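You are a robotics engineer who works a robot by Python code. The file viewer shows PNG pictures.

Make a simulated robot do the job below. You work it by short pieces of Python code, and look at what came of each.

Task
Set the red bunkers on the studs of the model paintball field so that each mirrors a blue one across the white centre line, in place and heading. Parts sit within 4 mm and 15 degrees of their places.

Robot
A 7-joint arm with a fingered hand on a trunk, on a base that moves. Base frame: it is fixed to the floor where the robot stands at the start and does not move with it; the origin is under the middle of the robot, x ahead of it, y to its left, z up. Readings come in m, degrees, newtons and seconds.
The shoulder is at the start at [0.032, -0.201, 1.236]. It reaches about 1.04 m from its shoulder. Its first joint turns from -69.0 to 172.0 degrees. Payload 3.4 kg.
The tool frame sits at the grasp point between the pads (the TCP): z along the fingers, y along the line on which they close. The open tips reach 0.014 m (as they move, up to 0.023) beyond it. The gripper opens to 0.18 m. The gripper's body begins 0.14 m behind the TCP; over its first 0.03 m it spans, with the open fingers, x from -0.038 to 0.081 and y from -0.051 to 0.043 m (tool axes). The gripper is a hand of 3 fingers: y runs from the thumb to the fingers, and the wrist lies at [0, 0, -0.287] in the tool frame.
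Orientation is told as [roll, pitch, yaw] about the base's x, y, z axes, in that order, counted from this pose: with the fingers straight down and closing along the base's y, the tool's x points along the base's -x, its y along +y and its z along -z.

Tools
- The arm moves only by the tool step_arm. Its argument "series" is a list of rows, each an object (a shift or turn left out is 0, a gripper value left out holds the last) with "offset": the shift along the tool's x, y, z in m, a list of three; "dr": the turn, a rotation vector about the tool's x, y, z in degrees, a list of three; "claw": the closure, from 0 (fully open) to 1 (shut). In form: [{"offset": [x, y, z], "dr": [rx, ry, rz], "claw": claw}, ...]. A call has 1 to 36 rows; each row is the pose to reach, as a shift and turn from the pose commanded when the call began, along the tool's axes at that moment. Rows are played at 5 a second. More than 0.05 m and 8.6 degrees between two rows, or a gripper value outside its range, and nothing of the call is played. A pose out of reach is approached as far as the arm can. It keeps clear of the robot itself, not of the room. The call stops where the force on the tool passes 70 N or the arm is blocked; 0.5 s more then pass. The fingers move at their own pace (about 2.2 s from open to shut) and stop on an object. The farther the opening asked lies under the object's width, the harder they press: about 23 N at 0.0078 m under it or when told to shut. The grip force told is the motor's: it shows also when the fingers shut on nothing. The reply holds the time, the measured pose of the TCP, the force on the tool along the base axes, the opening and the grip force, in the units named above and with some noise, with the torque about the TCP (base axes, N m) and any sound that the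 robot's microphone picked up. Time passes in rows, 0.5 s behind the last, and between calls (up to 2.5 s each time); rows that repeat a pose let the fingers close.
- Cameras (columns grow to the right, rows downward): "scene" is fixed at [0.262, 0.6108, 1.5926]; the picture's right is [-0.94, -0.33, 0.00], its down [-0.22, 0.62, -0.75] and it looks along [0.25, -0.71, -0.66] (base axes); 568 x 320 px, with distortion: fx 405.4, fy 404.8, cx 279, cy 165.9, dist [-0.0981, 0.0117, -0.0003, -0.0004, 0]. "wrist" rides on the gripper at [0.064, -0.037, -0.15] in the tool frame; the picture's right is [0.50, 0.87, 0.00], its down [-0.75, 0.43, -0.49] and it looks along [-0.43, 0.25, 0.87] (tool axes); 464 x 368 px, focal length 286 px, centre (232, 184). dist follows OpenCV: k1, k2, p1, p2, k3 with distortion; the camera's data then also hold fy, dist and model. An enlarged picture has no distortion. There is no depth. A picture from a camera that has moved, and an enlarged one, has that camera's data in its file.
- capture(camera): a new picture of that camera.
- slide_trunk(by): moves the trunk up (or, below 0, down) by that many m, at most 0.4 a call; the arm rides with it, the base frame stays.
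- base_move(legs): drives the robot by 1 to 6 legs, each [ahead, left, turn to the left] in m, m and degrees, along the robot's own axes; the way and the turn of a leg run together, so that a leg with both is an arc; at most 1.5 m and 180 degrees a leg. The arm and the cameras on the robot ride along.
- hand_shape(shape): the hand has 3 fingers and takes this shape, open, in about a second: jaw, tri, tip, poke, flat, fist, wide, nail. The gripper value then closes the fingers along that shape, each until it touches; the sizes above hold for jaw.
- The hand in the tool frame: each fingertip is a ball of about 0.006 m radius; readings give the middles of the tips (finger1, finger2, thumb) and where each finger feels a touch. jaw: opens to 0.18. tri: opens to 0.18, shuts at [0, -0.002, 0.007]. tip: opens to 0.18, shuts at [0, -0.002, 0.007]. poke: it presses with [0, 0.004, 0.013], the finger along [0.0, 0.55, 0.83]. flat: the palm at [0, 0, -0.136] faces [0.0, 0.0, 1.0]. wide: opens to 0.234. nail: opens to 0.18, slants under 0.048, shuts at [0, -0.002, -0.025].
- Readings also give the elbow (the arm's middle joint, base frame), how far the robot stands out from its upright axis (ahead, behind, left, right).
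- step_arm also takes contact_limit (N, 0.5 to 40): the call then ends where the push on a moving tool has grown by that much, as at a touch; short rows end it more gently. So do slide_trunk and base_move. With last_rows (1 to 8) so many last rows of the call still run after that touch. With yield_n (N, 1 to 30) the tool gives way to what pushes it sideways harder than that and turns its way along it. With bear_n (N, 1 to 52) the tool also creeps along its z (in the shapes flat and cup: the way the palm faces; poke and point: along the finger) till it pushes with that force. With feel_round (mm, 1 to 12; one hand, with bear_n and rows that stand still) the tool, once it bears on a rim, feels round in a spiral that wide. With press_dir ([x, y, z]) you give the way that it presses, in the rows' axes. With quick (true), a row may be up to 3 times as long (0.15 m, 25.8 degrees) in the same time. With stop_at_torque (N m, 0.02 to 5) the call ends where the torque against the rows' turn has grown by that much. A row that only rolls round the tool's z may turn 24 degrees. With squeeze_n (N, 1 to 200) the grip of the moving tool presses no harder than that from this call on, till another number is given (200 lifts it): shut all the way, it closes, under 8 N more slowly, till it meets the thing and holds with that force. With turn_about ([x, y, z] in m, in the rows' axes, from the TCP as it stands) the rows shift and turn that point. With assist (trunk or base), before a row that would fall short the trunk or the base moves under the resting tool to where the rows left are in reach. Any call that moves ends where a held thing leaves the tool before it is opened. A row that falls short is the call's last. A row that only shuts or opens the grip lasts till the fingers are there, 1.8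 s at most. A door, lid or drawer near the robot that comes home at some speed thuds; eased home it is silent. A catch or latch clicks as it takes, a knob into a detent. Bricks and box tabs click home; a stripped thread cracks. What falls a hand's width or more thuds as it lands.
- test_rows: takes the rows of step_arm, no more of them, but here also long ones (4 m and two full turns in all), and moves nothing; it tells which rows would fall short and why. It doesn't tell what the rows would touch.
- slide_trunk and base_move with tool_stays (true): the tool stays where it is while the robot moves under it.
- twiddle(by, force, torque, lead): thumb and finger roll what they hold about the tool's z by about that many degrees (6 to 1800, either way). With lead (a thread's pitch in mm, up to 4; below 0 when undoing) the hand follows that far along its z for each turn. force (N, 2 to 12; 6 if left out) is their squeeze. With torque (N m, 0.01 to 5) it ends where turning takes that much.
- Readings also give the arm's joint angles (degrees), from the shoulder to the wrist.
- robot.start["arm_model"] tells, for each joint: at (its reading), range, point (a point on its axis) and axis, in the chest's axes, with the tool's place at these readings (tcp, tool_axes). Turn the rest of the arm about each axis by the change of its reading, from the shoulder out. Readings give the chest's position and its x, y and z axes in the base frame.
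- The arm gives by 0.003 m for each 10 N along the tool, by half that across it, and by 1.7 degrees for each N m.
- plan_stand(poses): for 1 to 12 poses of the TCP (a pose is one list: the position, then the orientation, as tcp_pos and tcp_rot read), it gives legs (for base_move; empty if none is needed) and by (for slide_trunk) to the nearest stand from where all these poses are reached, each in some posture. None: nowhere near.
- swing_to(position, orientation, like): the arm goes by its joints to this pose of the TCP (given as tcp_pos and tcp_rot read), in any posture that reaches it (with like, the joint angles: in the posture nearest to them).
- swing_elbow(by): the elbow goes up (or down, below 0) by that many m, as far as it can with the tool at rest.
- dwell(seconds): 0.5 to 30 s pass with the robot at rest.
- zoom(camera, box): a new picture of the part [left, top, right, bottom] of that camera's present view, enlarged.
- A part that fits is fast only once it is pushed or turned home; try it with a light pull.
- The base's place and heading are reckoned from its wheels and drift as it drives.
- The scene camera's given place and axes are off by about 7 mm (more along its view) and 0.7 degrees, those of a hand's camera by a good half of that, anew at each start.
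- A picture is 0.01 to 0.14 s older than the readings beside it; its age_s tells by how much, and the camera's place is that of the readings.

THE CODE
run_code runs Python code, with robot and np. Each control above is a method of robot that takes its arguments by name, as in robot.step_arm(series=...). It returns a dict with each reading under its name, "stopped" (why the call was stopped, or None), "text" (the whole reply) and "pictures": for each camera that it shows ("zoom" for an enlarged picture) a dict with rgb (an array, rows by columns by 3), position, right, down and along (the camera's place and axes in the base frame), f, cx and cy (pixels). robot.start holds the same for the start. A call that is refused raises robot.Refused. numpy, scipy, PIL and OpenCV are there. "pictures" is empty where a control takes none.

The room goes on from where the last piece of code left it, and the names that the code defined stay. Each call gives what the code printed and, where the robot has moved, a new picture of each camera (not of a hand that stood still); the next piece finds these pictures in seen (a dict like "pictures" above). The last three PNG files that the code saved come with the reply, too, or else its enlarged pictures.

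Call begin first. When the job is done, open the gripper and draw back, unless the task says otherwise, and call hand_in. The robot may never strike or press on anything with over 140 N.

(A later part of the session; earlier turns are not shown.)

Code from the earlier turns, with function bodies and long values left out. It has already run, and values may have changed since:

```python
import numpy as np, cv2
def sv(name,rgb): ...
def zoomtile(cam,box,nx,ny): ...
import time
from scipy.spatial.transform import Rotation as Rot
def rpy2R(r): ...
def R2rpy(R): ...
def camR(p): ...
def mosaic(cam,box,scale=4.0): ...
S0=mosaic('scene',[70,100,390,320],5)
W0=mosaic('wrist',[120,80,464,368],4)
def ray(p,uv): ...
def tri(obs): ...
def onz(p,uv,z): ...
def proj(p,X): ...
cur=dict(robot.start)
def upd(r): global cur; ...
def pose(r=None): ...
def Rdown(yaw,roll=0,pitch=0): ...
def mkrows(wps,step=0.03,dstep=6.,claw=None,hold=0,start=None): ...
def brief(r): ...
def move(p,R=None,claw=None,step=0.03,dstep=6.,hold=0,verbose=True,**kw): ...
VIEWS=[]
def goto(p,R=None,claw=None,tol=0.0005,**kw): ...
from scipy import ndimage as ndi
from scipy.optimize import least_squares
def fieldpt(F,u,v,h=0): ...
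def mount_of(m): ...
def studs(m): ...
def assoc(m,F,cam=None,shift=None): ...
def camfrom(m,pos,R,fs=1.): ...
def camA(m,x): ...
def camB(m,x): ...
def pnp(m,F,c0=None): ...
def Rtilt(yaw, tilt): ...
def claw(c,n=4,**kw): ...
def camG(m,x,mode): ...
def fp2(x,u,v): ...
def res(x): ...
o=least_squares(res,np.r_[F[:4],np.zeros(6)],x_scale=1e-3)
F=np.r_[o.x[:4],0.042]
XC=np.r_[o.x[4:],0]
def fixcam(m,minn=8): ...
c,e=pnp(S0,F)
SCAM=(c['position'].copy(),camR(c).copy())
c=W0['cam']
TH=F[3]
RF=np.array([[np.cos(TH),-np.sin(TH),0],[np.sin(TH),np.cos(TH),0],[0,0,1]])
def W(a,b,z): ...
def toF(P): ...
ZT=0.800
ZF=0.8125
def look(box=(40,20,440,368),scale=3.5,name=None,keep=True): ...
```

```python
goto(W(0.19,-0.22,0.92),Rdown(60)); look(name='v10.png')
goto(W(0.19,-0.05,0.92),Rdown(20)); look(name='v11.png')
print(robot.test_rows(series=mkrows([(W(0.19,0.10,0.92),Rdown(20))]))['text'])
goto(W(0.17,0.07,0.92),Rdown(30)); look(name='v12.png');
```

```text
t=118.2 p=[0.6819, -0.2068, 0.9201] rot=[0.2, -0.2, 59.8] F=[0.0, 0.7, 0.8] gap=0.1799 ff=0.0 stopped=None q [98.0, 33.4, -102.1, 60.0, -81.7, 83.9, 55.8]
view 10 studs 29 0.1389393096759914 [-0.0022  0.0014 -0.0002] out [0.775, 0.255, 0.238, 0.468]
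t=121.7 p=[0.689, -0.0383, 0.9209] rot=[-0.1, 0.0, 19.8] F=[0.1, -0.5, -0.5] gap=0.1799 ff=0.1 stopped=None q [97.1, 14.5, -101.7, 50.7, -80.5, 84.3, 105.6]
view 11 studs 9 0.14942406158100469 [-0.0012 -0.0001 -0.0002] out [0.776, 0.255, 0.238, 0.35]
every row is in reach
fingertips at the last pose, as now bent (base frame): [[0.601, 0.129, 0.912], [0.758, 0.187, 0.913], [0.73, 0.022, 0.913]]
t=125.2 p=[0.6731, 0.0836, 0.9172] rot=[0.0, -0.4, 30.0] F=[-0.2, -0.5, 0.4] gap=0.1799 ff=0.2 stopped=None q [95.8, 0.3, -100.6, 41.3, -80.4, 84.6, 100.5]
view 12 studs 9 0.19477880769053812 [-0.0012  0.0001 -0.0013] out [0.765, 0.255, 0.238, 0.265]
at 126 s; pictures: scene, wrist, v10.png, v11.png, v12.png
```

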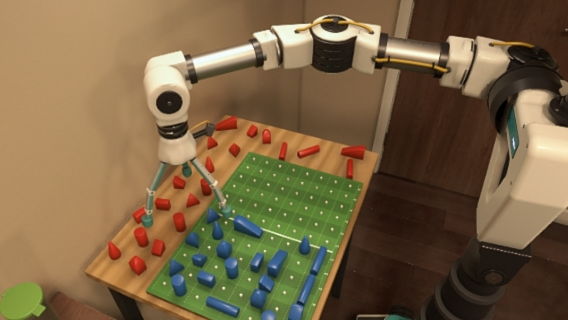

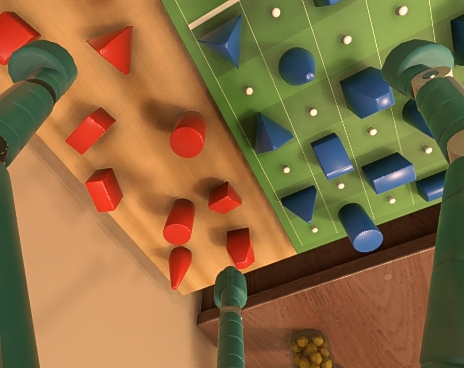

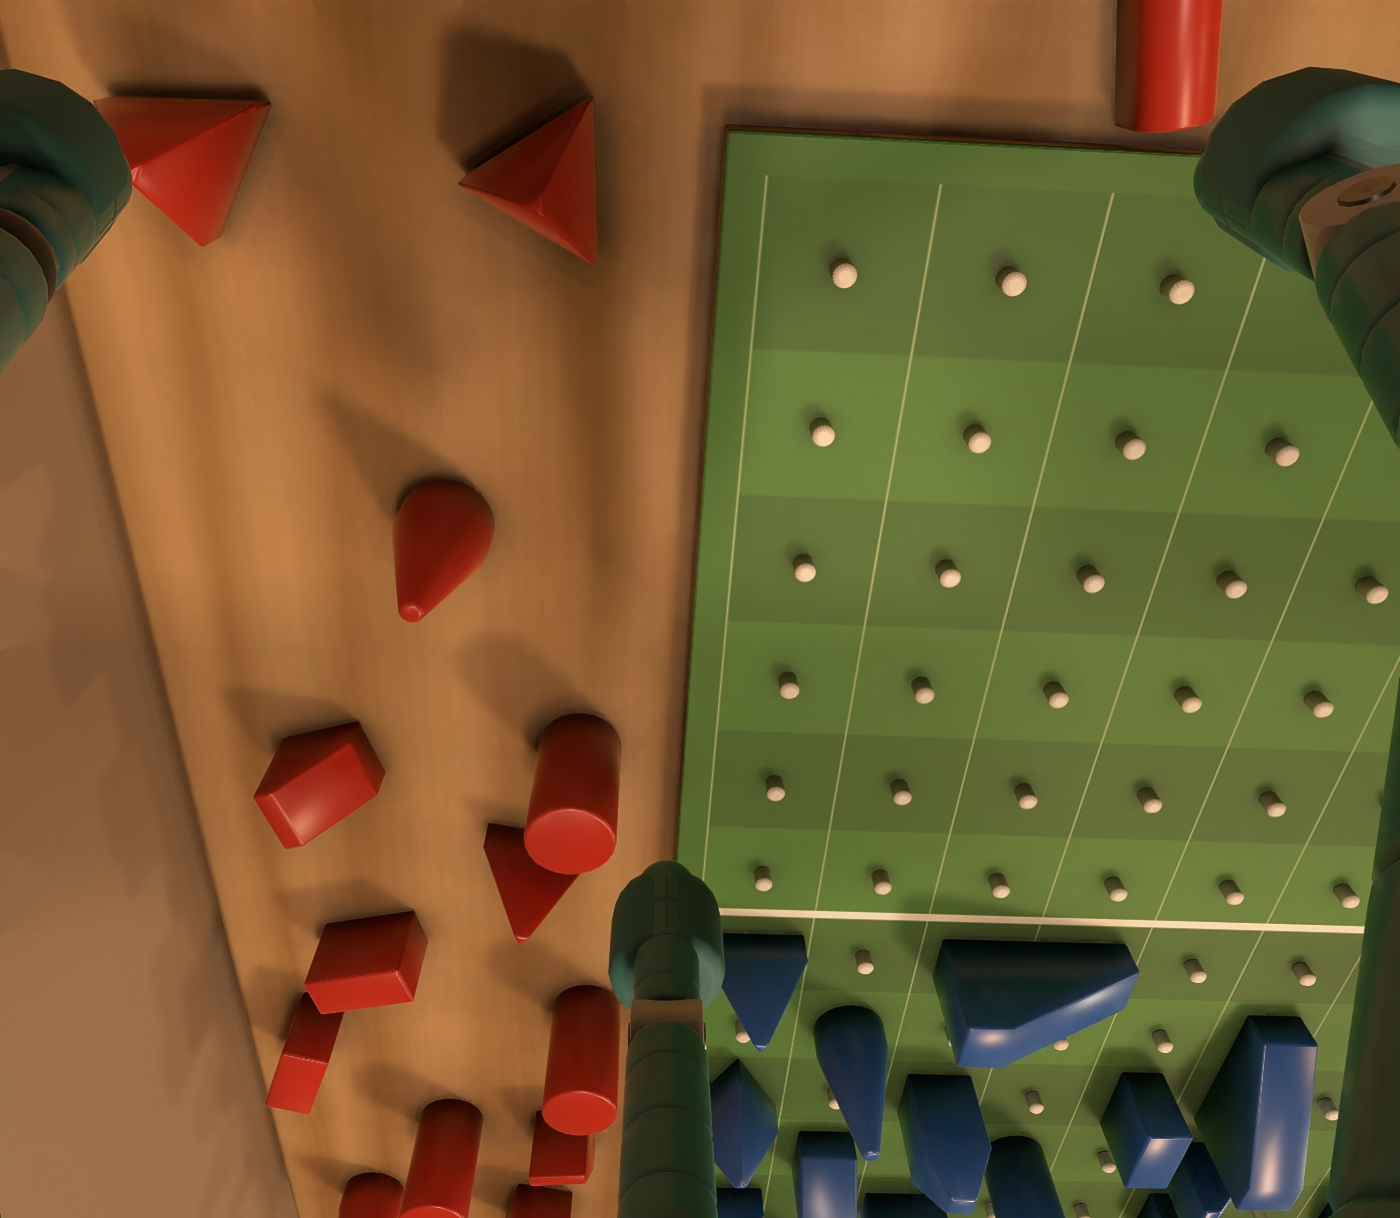

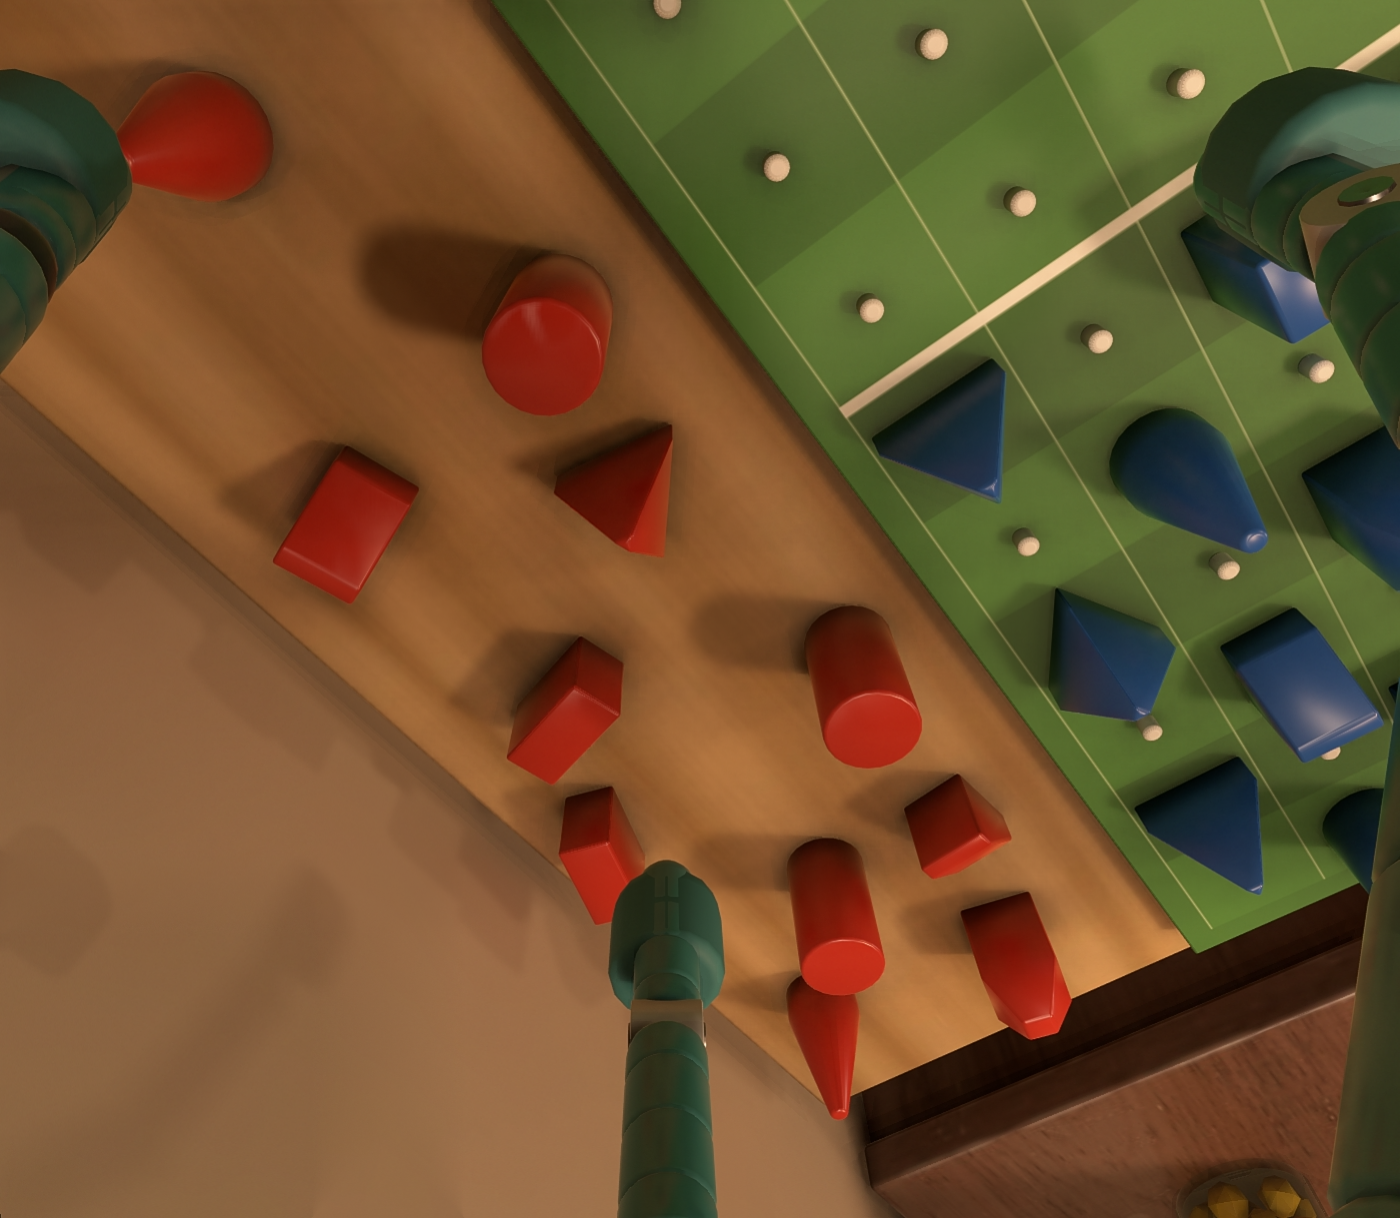

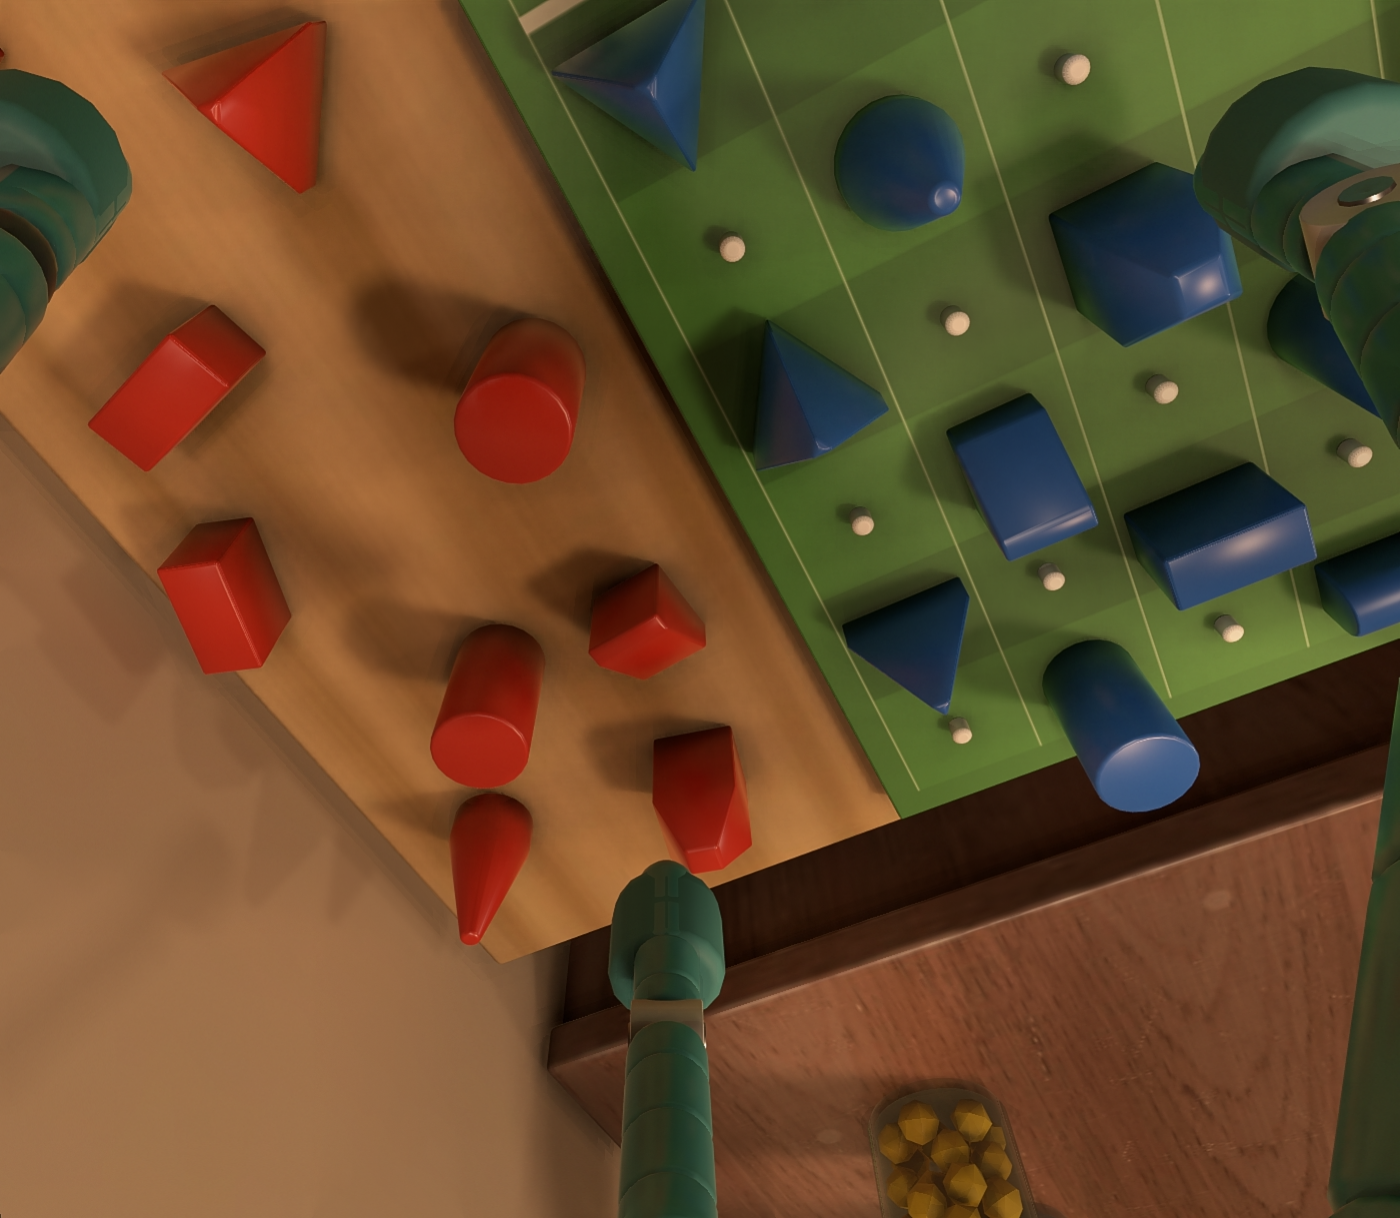

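```python
from scipy.spatial import ConvexHull
def ring(r,z,n=40): t=np.arange(n)*2*np.pi/n; return np.c_[r*np.cos(t),r*np.sin(t),np.full(n,z)]
def rect(x0,x1,w,z): return np.array([[x0,-w/2,z],[x1,-w/2,z],[x1,w/2,z],[x0,w/2,z]])
def verts(kind,s):
    if kind=='can': return np.r_[ring(s[0],0),ring(s[0],s[1])]
    if kind=='cone': return np.r_[ring(s[0],0),ring(s[0],s[1]),ring(s[2],s[3])]
    if kind=='temple': return np.r_[rect(-s[0]/2,s[0]/2,s[4],0),rect(-s[0]/2,s[0]/2,s[4],s[1]),rect(-s[2]/2,s[2]/2,s[2],s[3])]
    if kind=='brick': return np.r_[rect(-s[0]/2,s[0]/2,s[1],0),rect(-s[0]/2,s[0]/2,s[1],s[2])]
    if kind in('wedge','wing'): # l,w,hlow,hhigh,ltop ; +x = low end
        return np.r_[rect(-s[0]/2,s[0]/2,s[1],0),rect(-s[0]/2,s[0]/2,s[1],s[2]),rect(-s[0]/2,-s[0]/2+s[4],s[1],s[3])]
    if kind=='snake': # l,w,h0,h
        t=np.linspace(0,np.pi,15); pr=np.c_[s[1]/2*np.cos(t),s[2]+(s[3]-s[2])*np.sin(t)]
        pr=np.r_[pr,[[s[1]/2,0],[-s[1]/2,0]]]
        return np.r_[np.c_[np.full(len(pr),-s[0]/2),pr],np.c_[np.full(len(pr),s[0]/2),pr]]
    if kind=='dorito': # length, width, h0, h, topscale*0.01, apex x ; origin at base centroid
        T=np.array([[2*s[0]/3,0],[-s[0]/3,s[1]/2],[-s[0]/3,-s[1]/2]])
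        return np.r_[np.c_[T,[0]*3],np.c_[T,[s[2]]*3],np.c_[T*s[4]*100+[s[5],0],[s[3]]*3]]
SH=dict(can=[.014,.05],cone=[.014,.01,.003,.052],temple=[.028,.026,.01,.046,.028],brick=[.034,.018,.026],wedge=[.028,.022,.01,.032,.005],wing=[.074,.022,.012,.036,.02],snake=[.072,.02,.009,.019],dorito=[.033,.038,.008,.04,.001,0])
SH={k:np.array(v,float) for k,v in SH.items()}
def Rz(d): return Rot.from_euler('z',d,degrees=True).as_matrix()
def wverts(kind,s,a,b,phi,z): return (verts(kind,s)@Rz(phi).T+[a,b,z])@RF.T+[F[0],F[1],0]
def feat(m,col):
    key='feat_'+col
    if key not in m:
        im=cv2.GaussianBlur(m['rgb'].astype(np.float32),(0,0),0.6); R,G,B=im[...,0],im[...,1],im[...,2]
        if col=='r':
            m[key]=(0.40*R-G)/(R+G+10)
        else: m[key]=np.minimum(B-0.68*G,(B-0.9*R))/(B+G+10)
    return m[key]
def fingermask(m):
    if 'fm' not in m:
        fm=np.zeros(m['rgb'].shape[:2],np.uint8)
        if m.get('gap',0)>0.17 and m['rgb'].shape[:2]==(1218,1400):
            for poly in [[(0,60),(90,80),(145,180),(100,270),(0,390)],[(1400,55),(1260,70),(1180,170),(1230,260),(1300,300),(1380,470),(1360,880),(1315,1218),(1400,1218)],[(665,848),(725,890),(732,1000),(725,1218),(610,1218),(600,950),(610,890)]]:
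                cv2.fillPoly(fm,[np.array(poly,np.int32)],1)
        m['fm']=fm
    return m['fm']
def samp(img,P): return ndi.map_coordinates(img,[P[...,1],P[...,0]],order=1,mode='nearest')
def hull2(P):
    h=ConvexHull(P); return P[h.vertices],h.equations
def edgepts(m,P2,col,win,spacing=3,excl=None):
    H,eq=hull2(P2); ft=feat(m,col); hh,ww=ft.shape
    E=np.roll(H,-1,0)-H; L=np.linalg.norm(E,axis=1); cs=np.r_[0,np.cumsum(L)]
    t=np.arange(0,cs[-1],spacing); k=np.searchsorted(cs,t,side='right')-1
    Q=H[k]+E[k]*((t-cs[k])/L[k])[:,None]; N=np.c_[E[k,1],-E[k,0]]/L[k][:,None]
    ok=(Q[:,0]>win+4)&(Q[:,0]<ww-win-5)&(Q[:,1]>win+4)&(Q[:,1]<hh-win-5); Q=Q[ok];N=N[ok]
    if len(Q)==0: return np.zeros((0,2))
    d=np.arange(-win-3,win+3.01,0.5); S=Q[:,None]+N[:,None]*d[None,:,None]
    v=samp(ft,S); fm=fingermask(m)
    rgb=np.stack([samp(m['rgb'][...,c].astype(np.float32) if 'rgbf' not in m else m['rgbf'][c],S) for c in range(3)],-1)
    out=[]
    for i in range(len(Q)):
        j=np.nonzero((v[i,:-1]>0)&(v[i,1:]<=0))[0]; j=j[(j>=5)&(j<len(d)-7)]
        if len(j)==0: continue
        j=j[np.argmin(abs(d[j]))]
        if (v[i,j-5:j+1]<=0).any() or (v[i,j+1:j+7]>0).any(): continue
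        ci,co=rgb[i,j-4],rgb[i,j+5]; dv=ci-co
        if dv@dv<150: continue
        al=(rgb[i,j-4:j+6]-co)@dv/(dv@dv)
        e=d[j-4]+0.5*(np.clip(al,0,1).sum()-0.5)
        p=Q[i]+N[i]*e
        if fm[int(p[1]),int(p[0])]: continue
        if excl is not None and excl(p,co): continue
        out.append(p)
    return np.array(out).reshape(-1,2)
def hdist(P2,pts):
    eq=ConvexHull(P2).equations
    return (pts@eq[:,:2].T+eq[:,2]).max(1)
def cell(u,row): return ((u-3.5)*0.042,(row-0.5)*0.042)
BL=[('dorito',7,1,90),('wing',4.5,1,180),('cone',1,1,0),('snake',0,1.5,90),('cone',6,2,0),('wing',2,2.5,-90),('dorito',7,3,-90),('temple',5,3,0),('brick',3,3,90),('snake',0,3.5,90),('wedge',6,4,-90),('can',4,4,0),('wedge',2,4,180),('dorito',7,5,90),('brick',5,5,0),('temple',2,5,0),('wedge',0,5,90),('can',6,6,0),('snake',3.5,6,0),('can',1,6,0)]
BLUE=[dict(kind=k,a=cell(u,r)[0],b=cell(u,r)[1],phi=float(ph),z=ZF,col='b',u=u,row=r) for k,u,r,ph in BL]
def red0(kind,uv,h,phi=0):
    p=toF(onz(S0['cam'],uv,ZT+h)); return dict(kind=kind,a=p[0],b=p[1],phi=float(phi),z=ZT,col='r')
def dirS(u1,u2,h=0):
    d=toF(onz(S0['cam'],u2,ZT+h))-toF(onz(S0['cam'],u1,ZT+h)); return np.degrees(np.arctan2(d[1],d[0]))
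RED=[red0('wing',(787,122),.014,dirS((836,143),(730,153))),red0('wedge',(911,158),.013,dirS((938,168),(909,189))),red0('temple',(983,186),.02,dirS((963,218),(1004,218))),
 red0('snake',(1065,257),.009,dirS((1073,212),(1058,287),.018)),red0('snake',(1193,258),.009,dirS((1149,292),(1249,258))),red0('wing',(1422,262),.014,dirS((1466,298),(1354,273))),red0('snake',(1400,347),.009,dirS((1402,296),(1399,380),.018)),
 red0('dorito',(706,217),.012,dirS((690,249),(738,226))+30),red0('dorito',(823,253),.012,dirS((827,287),(850,255))+30),red0('cone',(696,335),.015),red0('wedge',(541,416),.013,dirS((515,443),(565,447))),red0('can',(679,434),.025),
 red0('dorito',(608,507),.012,dirS((581,540),(647,519))+30),red0('brick',(459,524),.013,dirS((422,549),(492,556))),red0('brick',(345,581),.013,dirS((332,624),(389,583))),red0('can',(544,614),.025),red0('can',(346,692),.025),red0('wedge',(434,748),.013,dirS((472,747),(445,791))),red0('cone',(203,773),.015),red0('temple',(325,838),.02,dirS((329,889),(374,850)))]
def pv(o,s=None): return wverts(o['kind'],SH[o['kind']] if s is None else s,o['a'],o['b'],o['phi'],o['z'])
def draw(m,objs,name=None,crop=None,k=1):
    im=m['rgb'].copy()
    for i,o in enumerate(objs):
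        V=pv(o); 
        if (((V-m['cam']['position'])@camR(m['cam']))[:,2]<0.02).any(): continue
        P=proj(m['cam'],V); H,_=hull2(P)
        if abs(H).max()>1e4: continue
        cv2.polylines(im,[np.round(H*8).astype(np.int32)],True,(255,255,0),1,cv2.LINE_AA,3)
        cv2.putText(im,str(i),tuple(int(x) for x in P.mean(0)),0,0.6,(255,255,255),1)
    if name: sv(name,im)
    return im
draw(S0,RED+BLUE,'o0.png');
for i,o in enumerate(RED): print(i,o['kind'],round(o['a'],3),round(o['b'],3),round(o['phi']))
```

```text
0 wing 0.304 -0.359 32
1 wedge 0.212 -0.357 75
2 temple 0.154 -0.339 -157
3 snake 0.084 -0.307 105
4 snake 0.012 -0.337 -130
5 wing -0.119 -0.382 3
6 snake -0.127 -0.307 104
7 dorito 0.304 -0.252 -87
8 dorito 0.221 -0.249 -58
9 cone 0.252 -0.15 0
10 wedge 0.298 -0.059 -163
11 can 0.213 -0.066 0
12 dorito 0.227 -0.014 -102
13 brick 0.292 0.028 -164
14 brick 0.323 0.084 -106
15 can 0.209 0.071 0
16 can 0.269 0.149 0
17 wedge 0.219 0.153 97
18 cone 0.308 0.208 0
19 temple 0.23 0.218 -104
at 126 s; pictures: o0.png
```

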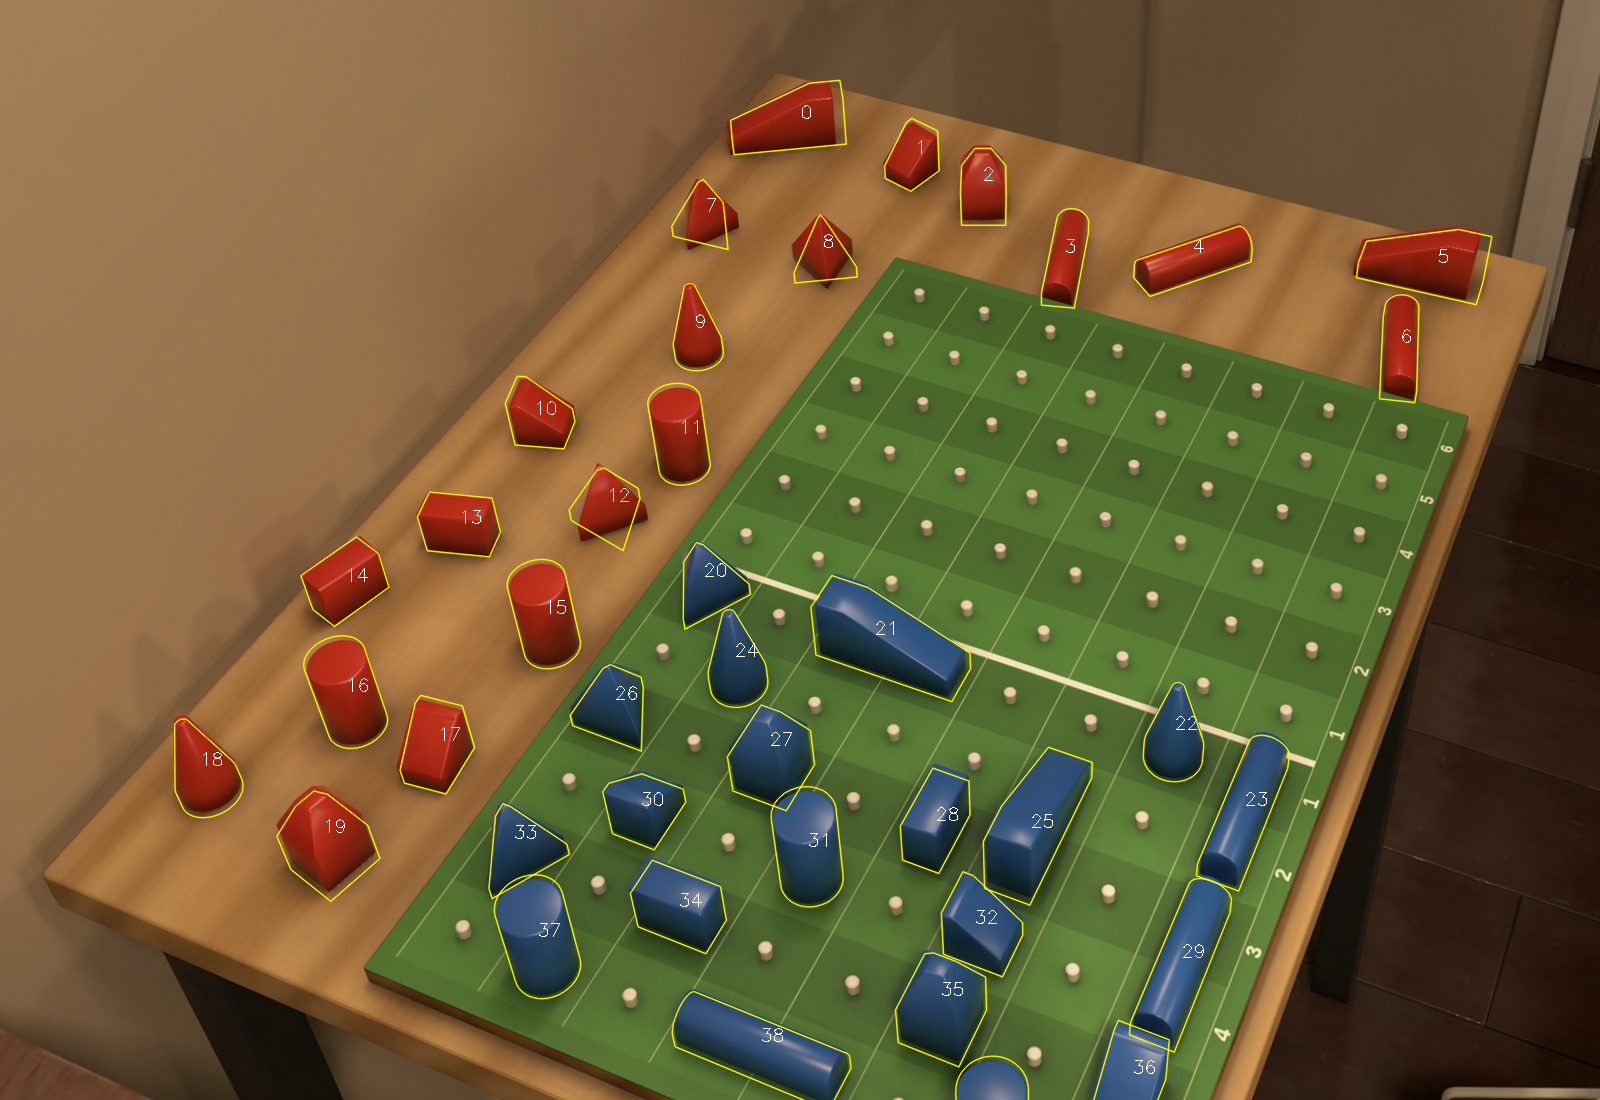

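```python
for i in (7,8,12): RED[i]['phi']+=60
ALLV=VIEWS+[S0,W0]
for m in ALLV: m['rgbf']=[m['rgb'][...,c].astype(np.float32) for c in range(3)]
def collect(o,views,wmm,others=()):
    obs=[]
    V=pv(o)
    for m in views:
        c=m['cam']; dep=((V-c['position'])@camR(c))[:,2]
        if dep.min()<0.05: continue
        P=proj(c,V); hh,ww=m['rgb'].shape[:2]
        if P[:,0].max()<0 or P[:,1].max()<0 or P[:,0].min()>ww or P[:,1].min()>hh: continue
        s=dep.mean()/c['f']*1000
        pts=edgepts(m,P,o['col'],max(2,int(round(wmm/s))))
        for q in others:
            if q is o or len(pts)==0 or np.hypot(q['a']-o['a'],q['b']-o['b'])>0.15: continue
            Vq=pv(q)
            if ((Vq-c['position'])@camR(c))[:,2].min()<0.03: continue
            pts=pts[hdist(proj(c,Vq),pts)>3]
        if len(pts)>10: obs.append((c,pts,s))
    return obs
def fitkind(kind,objs,views,wmm,fitshape=True):
    O=[o for o in objs if o['kind']==kind]; obs=[collect(o,views,wmm,objs) for o in O]
    s0=SH[kind].copy(); ns=len(s0)
    def res(x):
        out=[]
        for i,o in enumerate(O):
            V=wverts(kind,x[:ns],x[ns+3*i],x[ns+3*i+1],x[ns+3*i+2]*1000,o['z']+x[-1 if o['col']=='r' else -2])
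            for c,pts,s in obs[i]: out.append(hdist(proj(c,V),pts)*s)
        return np.r_[np.concatenate(out),(x-x0)*(100),(x[:ns]-s0)*(0 if fitshape else 1e6),x[-2:]*ZW]
    x0=np.r_[s0,np.array([[o['a'],o['b'],o['phi']/1000] for o in O]).ravel(),0,0]
    r=least_squares(res,x0,x_scale=1e-3,loss='soft_l1',f_scale=0.25,diff_step=None,max_nfev=15)
    SH[kind]=r.x[:ns]
    for i,o in enumerate(O): o['a'],o['b'],o['phi']=r.x[ns+3*i],r.x[ns+3*i+1],r.x[ns+3*i+2]*1000
    print(kind,np.round(SH[kind]*1000,2),'dz',np.round(r.x[-2:]*1000,2),'med',np.median(abs(r.fun)).round(3),len(r.fun))
t0=time.time()
ZW=1e5
for k in SH: fitkind(k,RED+BLUE,ALLV,4)
print(time.time()-t0)
```

```text
can [13.63 45.33] dz [1.57 1.76] med 0.183 3783
cone [13.11 15.22  3.22 52.26] dz [0.02 0.28] med 0.232 2591
temple [26.14 31.29  9.96 46.43 25.76] dz [0.56 0.62] med 0.225 2280
brick [34.97 17.24 27.78] dz [1.18 1.2 ] med 0.152 2710
wedge [26.94 23.12 12.05 29.79  5.67] dz [1.33 1.4 ] med 0.178 3157
wing [69.36 21.37 12.89 37.91 15.22] dz [1.06 1.11] med 0.17 3680
snake [71.29 16.91 13.33 20.68] dz [1.17 1.51] med 0.147 4433
dorito [31.37 36.55 12.29 39.41  1.33  0.03] dz [1.29 1.25] med 0.179 3623
19.68792724609375
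at 126 s; pictures: none, as the robot has not moved
```

```python
ZW=10
for k in SH: fitkind(k,RED+BLUE,ALLV,1.5)
for i,o in enumerate(RED): print(i,o['kind'],round(o['a'],4),round(o['b'],4),round(o['phi'],1))
for o in BLUE: print(o['kind'],o['u'],o['row'],np.round((np.array([o['a'],o['b']])-cell(o['u'],o['row']))*1000,1),round(o['phi'],1))
draw(VIEWS[12],RED+BLUE,'o1.png');
```

```text
can [13.73 44.75] dz [2.05 2.12] med 0.131 3112
cone [13.54 11.62  3.22 50.5 ] dz [2.1  1.95] med 0.121 2523
temple [26.37 29.78  9.81 45.28 26.1 ] dz [1.77 1.88] med 0.137 2192
brick [35.09 17.39 27.18] dz [1.71 1.8 ] med 0.107 2522
wedge [27.18 23.28 11.4  29.18  5.73] dz [1.93 1.9 ] med 0.121 2879
wing [69.41 21.61 11.94 37.02 15.2 ] dz [1.83 2.07] med 0.107 3518
snake [71.32 17.35 12.02 20.41] dz [1.72 1.96] med 0.096 4198
dorito [31.78 36.86 11.65 39.02  1.32  0.04] dz [1.67 1.84] med 0.132 3415
0 wing 0.3068 -0.3543 32.6
1 wedge 0.2119 -0.3542 69.6
2 temple 0.1551 -0.3412 -153.4
3 snake 0.0829 -0.3033 103.9
4 snake 0.0119 -0.3356 -128.7
5 wing -0.115 -0.3811 3.3
6 snake -0.1267 -0.3054 104.9
7 dorito 0.3059 -0.2508 -28.7
8 dorito 0.2205 -0.2483 1.9
9 cone 0.2523 -0.1503 0.2
10 wedge 0.2965 -0.0586 -162.2
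11 can 0.2127 -0.0668 -3.0
12 dorito 0.2295 -0.0158 -41.3
13 brick 0.2906 0.0292 -166.0
14 brick 0.3209 0.0849 -109.2
15 can 0.2094 0.0703 -0.9
16 can 0.2691 0.1483 -3.3
17 wedge 0.2184 0.1546 97.0
18 cone 0.3091 0.207 -1.7
19 temple 0.2316 0.216 -103.1
dorito 7 1 [ 0.2 -0.2] 90.3
wing 4.5 1 [ 0.1 -0.3] 180.0
cone 1 1 [-0.  -0.1] -1.4
snake 0 1.5 [ 0.  -0.3] 90.1
cone 6 2 [ 0.1 -0.2] -1.4
wing 2 2.5 [ 0.2 -0.3] -90.0
dorito 7 3 [ 0.2 -0.1] -89.3
temple 5 3 [ 0.2 -0.1] 0.3
brick 3 3 [ 0.2 -0. ] 90.3
snake 0 3.5 [ 0.1 -0.3] 90.1
wedge 6 4 [ 0.2 -0.2] -89.5
can 4 4 [ 0.2 -0.3] 2.9
wedge 2 4 [ 0.1 -0.3] 179.8
dorito 7 5 [ 0.1 -0.1] 90.5
brick 5 5 [ 0.2 -0.3] 0.2
temple 2 5 [ 0.1 -0.1] 0.4
wedge 0 5 [ 0.2 -0.3] 90.1
can 6 6 [ 0.2 -0.2] -2.2
snake 3.5 6 [ 0.2 -0.3] -0.0
can 1 6 [ 0.2 -0.4] -0.0
at 126 s; pictures: o1.png
```

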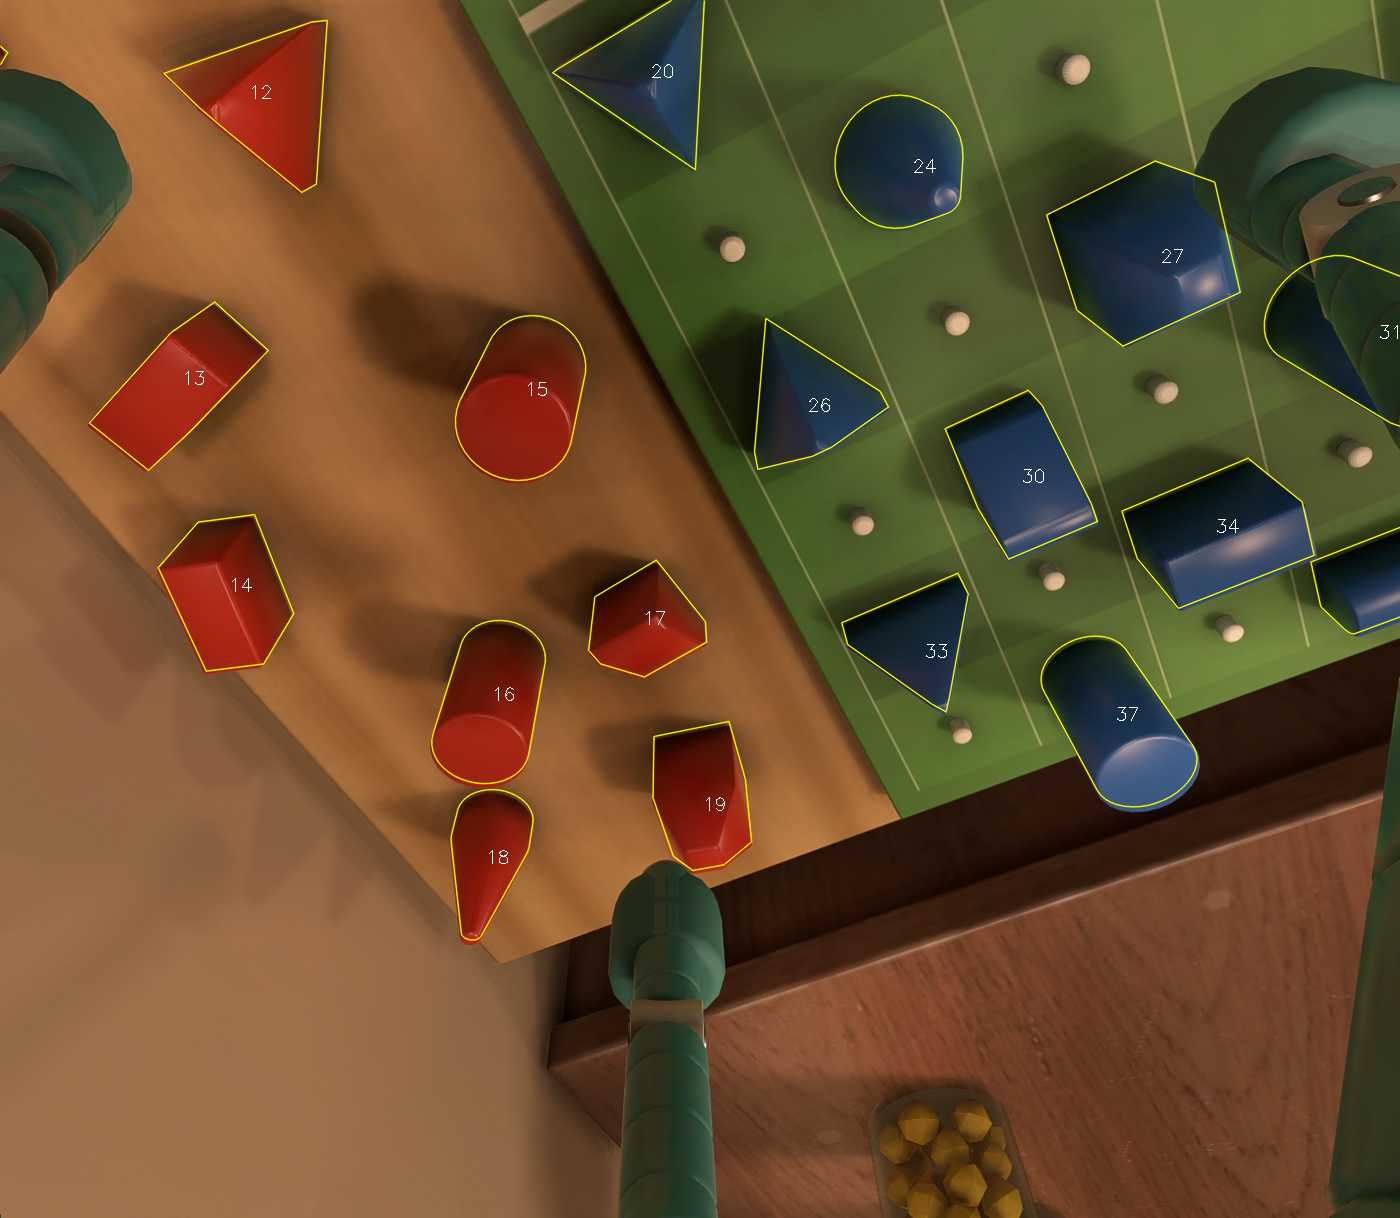

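```python
ZT=0.8019; ZF=0.8143
for o in RED: o['z']=ZT
for o in BLUE: o['z']=ZF; o['a'],o['b']=cell(o['u'],o['row']); o['phi']=float(round(o['phi']/90)*90)
SH['dorito'][0]=SH['dorito'][1]*0.866; SH['dorito'][5]=0
SH['temple'][0]=SH['temple'][4]=0.0262
def T4(p,R): T=np.eye(4);T[:3,:3]=R;T[:3,3]=p;return T
inv=np.linalg.inv
t_=np.radians(29.46); c30,s30=np.cos(np.pi/6),0.5
MRn=np.array([[s30,c30,0],[-c30*np.cos(t_),s30*np.cos(t_),-np.sin(t_)],[-c30*np.sin(t_),s30*np.sin(t_),np.cos(t_)]]).T
TC=T4([0.0641,-0.037,-0.15],MRn)@T4(XC[:3],Rot.from_rotvec(XC[3:6]).as_matrix())   # tool -> true camera
TFW=T4([F[0],F[1],0],RF)   # field frame -> world
def camT(c): return T4(c['position'],camR(c))
def Tcam(T,m): return dict(position=T[:3,3].copy(),right=T[:3,0],down=T[:3,1],along=T[:3,2],f=m['f'],cx=m['cx'],cy=m['cy'])
GW=np.eye(4)  # odometry frame -> world (changes only after base moves)
OFF=dict(p=np.zeros(3),R=np.eye(3))
def fixcam(m,minn=5):
    c0=Tcam(GW@camT(camA(m,XC)),m); m['st']=assoc(m,F,c0)
    if len(m['st'])>=minn:
        s=m['st']; G=fieldpt(F,s[:,0],s[:,1])
        f=lambda x:np.r_[(proj(camA(c0,np.r_[x,0]),G)-s[:,2:4]).ravel(),x[:3]/0.0015*0.3,x[3:]/0.003*0.3]
        o=least_squares(f,np.zeros(6),x_scale=1e-3,loss='soft_l1',f_scale=0.5)
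        c=camA(c0,np.r_[o.x,0]); m['pnp_err']=round(float(np.sqrt(np.mean(o.fun[:-6]**2))),2)
    else: c=c0; m['pnp_err']=None
    m['cam']=Tcam(camT(c),m); m['cam0']=c0
    return m
def toolF():  # estimate of the true tool pose in the field frame
    p,R=pose(); T=GW@T4(p,R); return inv(TFW)@T4(T[:3,3]+OFF['p'],OFF['R']@T[:3,:3])
def toRead(Tf):
    T=TFW@Tf; T=inv(GW)@T4(T[:3,3]-OFF['p'],OFF['R'].T@T[:3,:3]); return T[:3,3],T[:3,:3]
def wlook(name=None,box=(30,10,440,368),scale=3.2):
    upd(robot.dwell(seconds=0.5))
    m=mosaic('wrist',list(box),scale); m['tcp']=pose(); m['gap']=0; m['tips']=np.array(cur['fingertips']); m['q']=cur['joint angles']
    m['rgbf']=[m['rgb'][...,c].astype(np.float32) for c in range(3)]
    fixcam(m)
    Tt=camT(m['cam'])@inv(TC); Tr=GW@T4(*pose())
    OFF['p']=Tt[:3,3]-Tr[:3,3]; OFF['R']=Tt[:3,:3]@Tr[:3,:3].T
    m['tool']=inv(TFW)@Tt
    print(' wlook studs',len(m['st']),m['pnp_err'],'pnp-rep',np.round((m['cam']['position']-m['cam0']['position'])*1000,1),'OFF',np.round(OFF['p']*1000,1),np.round(Rot.from_matrix(OFF['R']).as_rotvec(degrees=True),2))
    if name: sv(name,m['rgb'])
    return m
SC0=robot.start['pictures']['scene']
def slook(Pf,name=None,half=(47,26)):
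    P=(TFW@np.r_[Pf,1])[:3]; c=(P-SCAM[0])@SCAM[1]; x,y=c[0]/c[2],c[1]/c[2]; r2=x*x+y*y; k=1-0.0981*r2+0.0117*r2*r2
    u,v=279+405.4*x*k,165.9+404.8*y*k
    u=min(max(u,half[0]),568-half[0]); v=min(max(v,half[1]),320-half[1])
    z=robot.zoom(camera='scene',box=[float(u-half[0]),float(v-half[1]),float(u+half[0]),float(v+half[1])])['pictures']['zoom']
    z=dict(z); z['cam']=Tcam(T4(*SCAM),z); z['rgbf']=[z['rgb'][...,c].astype(np.float32) for c in range(3)]
    if name: sv(name,z['rgb'])
    return z
def objT(o): return T4([o['a'],o['b'],o['z']],Rz(o['phi']))
def Vw(kind,T): TT=TFW@T; return verts(kind,SH[kind])@TT[:3,:3].T+TT[:3,3]
def notbg(p,co): return (co[1]>co[0] and co[2]>0.55*co[1]) or co[0]>2.2*co[1]
def fitpose(kind,T0,views,wins=(5,2,1),sig=(3,3,1,1,1,5),others=()):
    """sig: prior mm, deg in field axes"""
    x=np.zeros(6); sg=np.r_[np.array(sig[:3])*1e-3,np.radians(sig[3:])]
    mk=lambda x:T4(T0[:3,3]+x[:3],Rot.from_rotvec(x[3:]).as_matrix()@T0[:3,:3])
    for w in wins:
        V=Vw(kind,mk(x)); obs=[]
        for m in views:
            c=m['cam']; s=((V-c['position'])@camR(c))[:,2].mean()/c['f']*1000
            pts=edgepts(m,proj(c,V),'r',max(2,int(round(w/s))),spacing=max(2,0.6/s),excl=notbg)
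            for q in others:
                if len(pts) and np.hypot(q['a']-T0[0,3],q['b']-T0[1,3])<0.13:
                    Vq=pv(q)
                    if ((Vq-c['position'])@camR(c))[:,2].min()>0.03: pts=pts[hdist(proj(c,Vq),pts)>3]
            obs.append((c,pts,s))
        def res(x):
            V=Vw(kind,mk(x))
            return np.concatenate([hdist(proj(c,V),pts)*s for c,pts,s in obs if len(pts)]+[x/sg*0.5])
        n=sum(len(p) for c,p,s in obs)
        def loss(z):
            fs=(0.12*w)**2; r=np.vstack([fs*np.log1p(z/fs),1/(1+z/fs),-1/fs/(1+z/fs)**2]); r[:,-6:]=np.vstack([z[-6:],np.ones(6),np.zeros(6)]); return r
        o=least_squares(res,x,x_scale=np.r_[[1e-3]*3,[0.03]*3],loss=loss,max_nfev=30); x=o.x
    T=mk(x)
    for m,(c,pts,s) in zip(views,obs): m['lastpts']=pts
    return T,dict(n=[len(p) for c,p,s in obs],med=round(float(np.median(abs(o.fun[:-6]))),2) if n else None)
def fmt(T):
    z=T[:3,2]; return f"({T[0,3]*1000:.1f},{T[1,3]*1000:.1f},{T[2,3]*1000:.1f}) phi={np.degrees(np.arctan2(T[1,0],T[0,0])):.1f} lean=({np.degrees(z[0]):.1f},{np.degrees(z[1]):.1f})"
def show(kind,T,views,name,size=560):
    tiles=[]
    for m in views:
        P=proj(m['cam'],Vw(kind,T)); c=P.mean(0); s=np.linalg.norm(m['cam']['position']-(TFW@T)[:3,3])/m['cam']['f']
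        h=0.06/s; k=size/(2*h)
        M=np.array([[k,0,size/2-k*c[0]],[0,k,size/2-k*c[1]]]); im=cv2.warpAffine(m['rgb'],M,(size,size),flags=cv2.INTER_CUBIC)
        H=hull2(P)[0]*k+M[:,2]
        cv2.polylines(im,[np.round(H*8).astype(np.int32)],True,(255,255,0),1,cv2.LINE_AA,3)
        tiles.append(im)
    im=np.hstack(tiles)
    if name: sv(name,im)
    return im
def rho2claw(rho): return float(np.clip(1-(rho-0.006)/0.09,0,1))
def gotoF(Tf,**kw): p,R=toRead(Tf); return goto(p,R,**kw)
def Tool(a,b,z,psi): return T4([a,b,z],Rdown(psi))
# hover over snake 4
goto(W(0.1,-0.1,0.95),Rdown(48))
o=RED[4]; psi=o['phi']+180
G4=Tool(o['a'],o['b'],ZT+0.018,psi)@T4([0,0.0049,0],np.eye(3))
H=G4.copy(); H[2,3]+=0.07
gotoF(H,claw=rho2claw(0.034))
m=wlook('w.png'); s=slook([o['a'],o['b'],0.83])
T,info=fitpose('snake',objT(o),[m,s]); print(fmt(objT(o)),'|',fmt(T),info); show('snake',T,[m,s],'f.png');
```

```text
t=128.8 p=[0.5973, -0.0831, 0.9501] rot=[0.0, -0.2, 48.4] F=[-0.8, -0.5, -0.4] gap=0.1799 ff=0.0 stopped=None q [101.1, 29.9, -100.8, 79.1, -82.0, 84.6, 89.8]
t=131.2 p=[0.4938, -0.3106, 0.89] rot=[-0.2, 0.1, 48.4] F=[0.3, -0.2, -0.1] gap=0.055 ff=0.0 stopped=None q [99.4, 65.0, -104.7, 101.2, -89.4, 81.0, 77.5]
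 wlook studs 23 0.17 pnp-rep [-2.3  0.2  0.1] OFF [-0.5  1.1 -1.3] [ 0.07 -0.2  -0.16]
(11.9,-335.6,801.9) phi=-128.7 lean=(0.0,-0.0) | (11.6,-335.5,801.9) phi=-128.9 lean=(0.7,-0.7) {'n': [254, 162], 'med': 0.07}
at 132 s; pictures: scene, wrist, w.png, f.png
```

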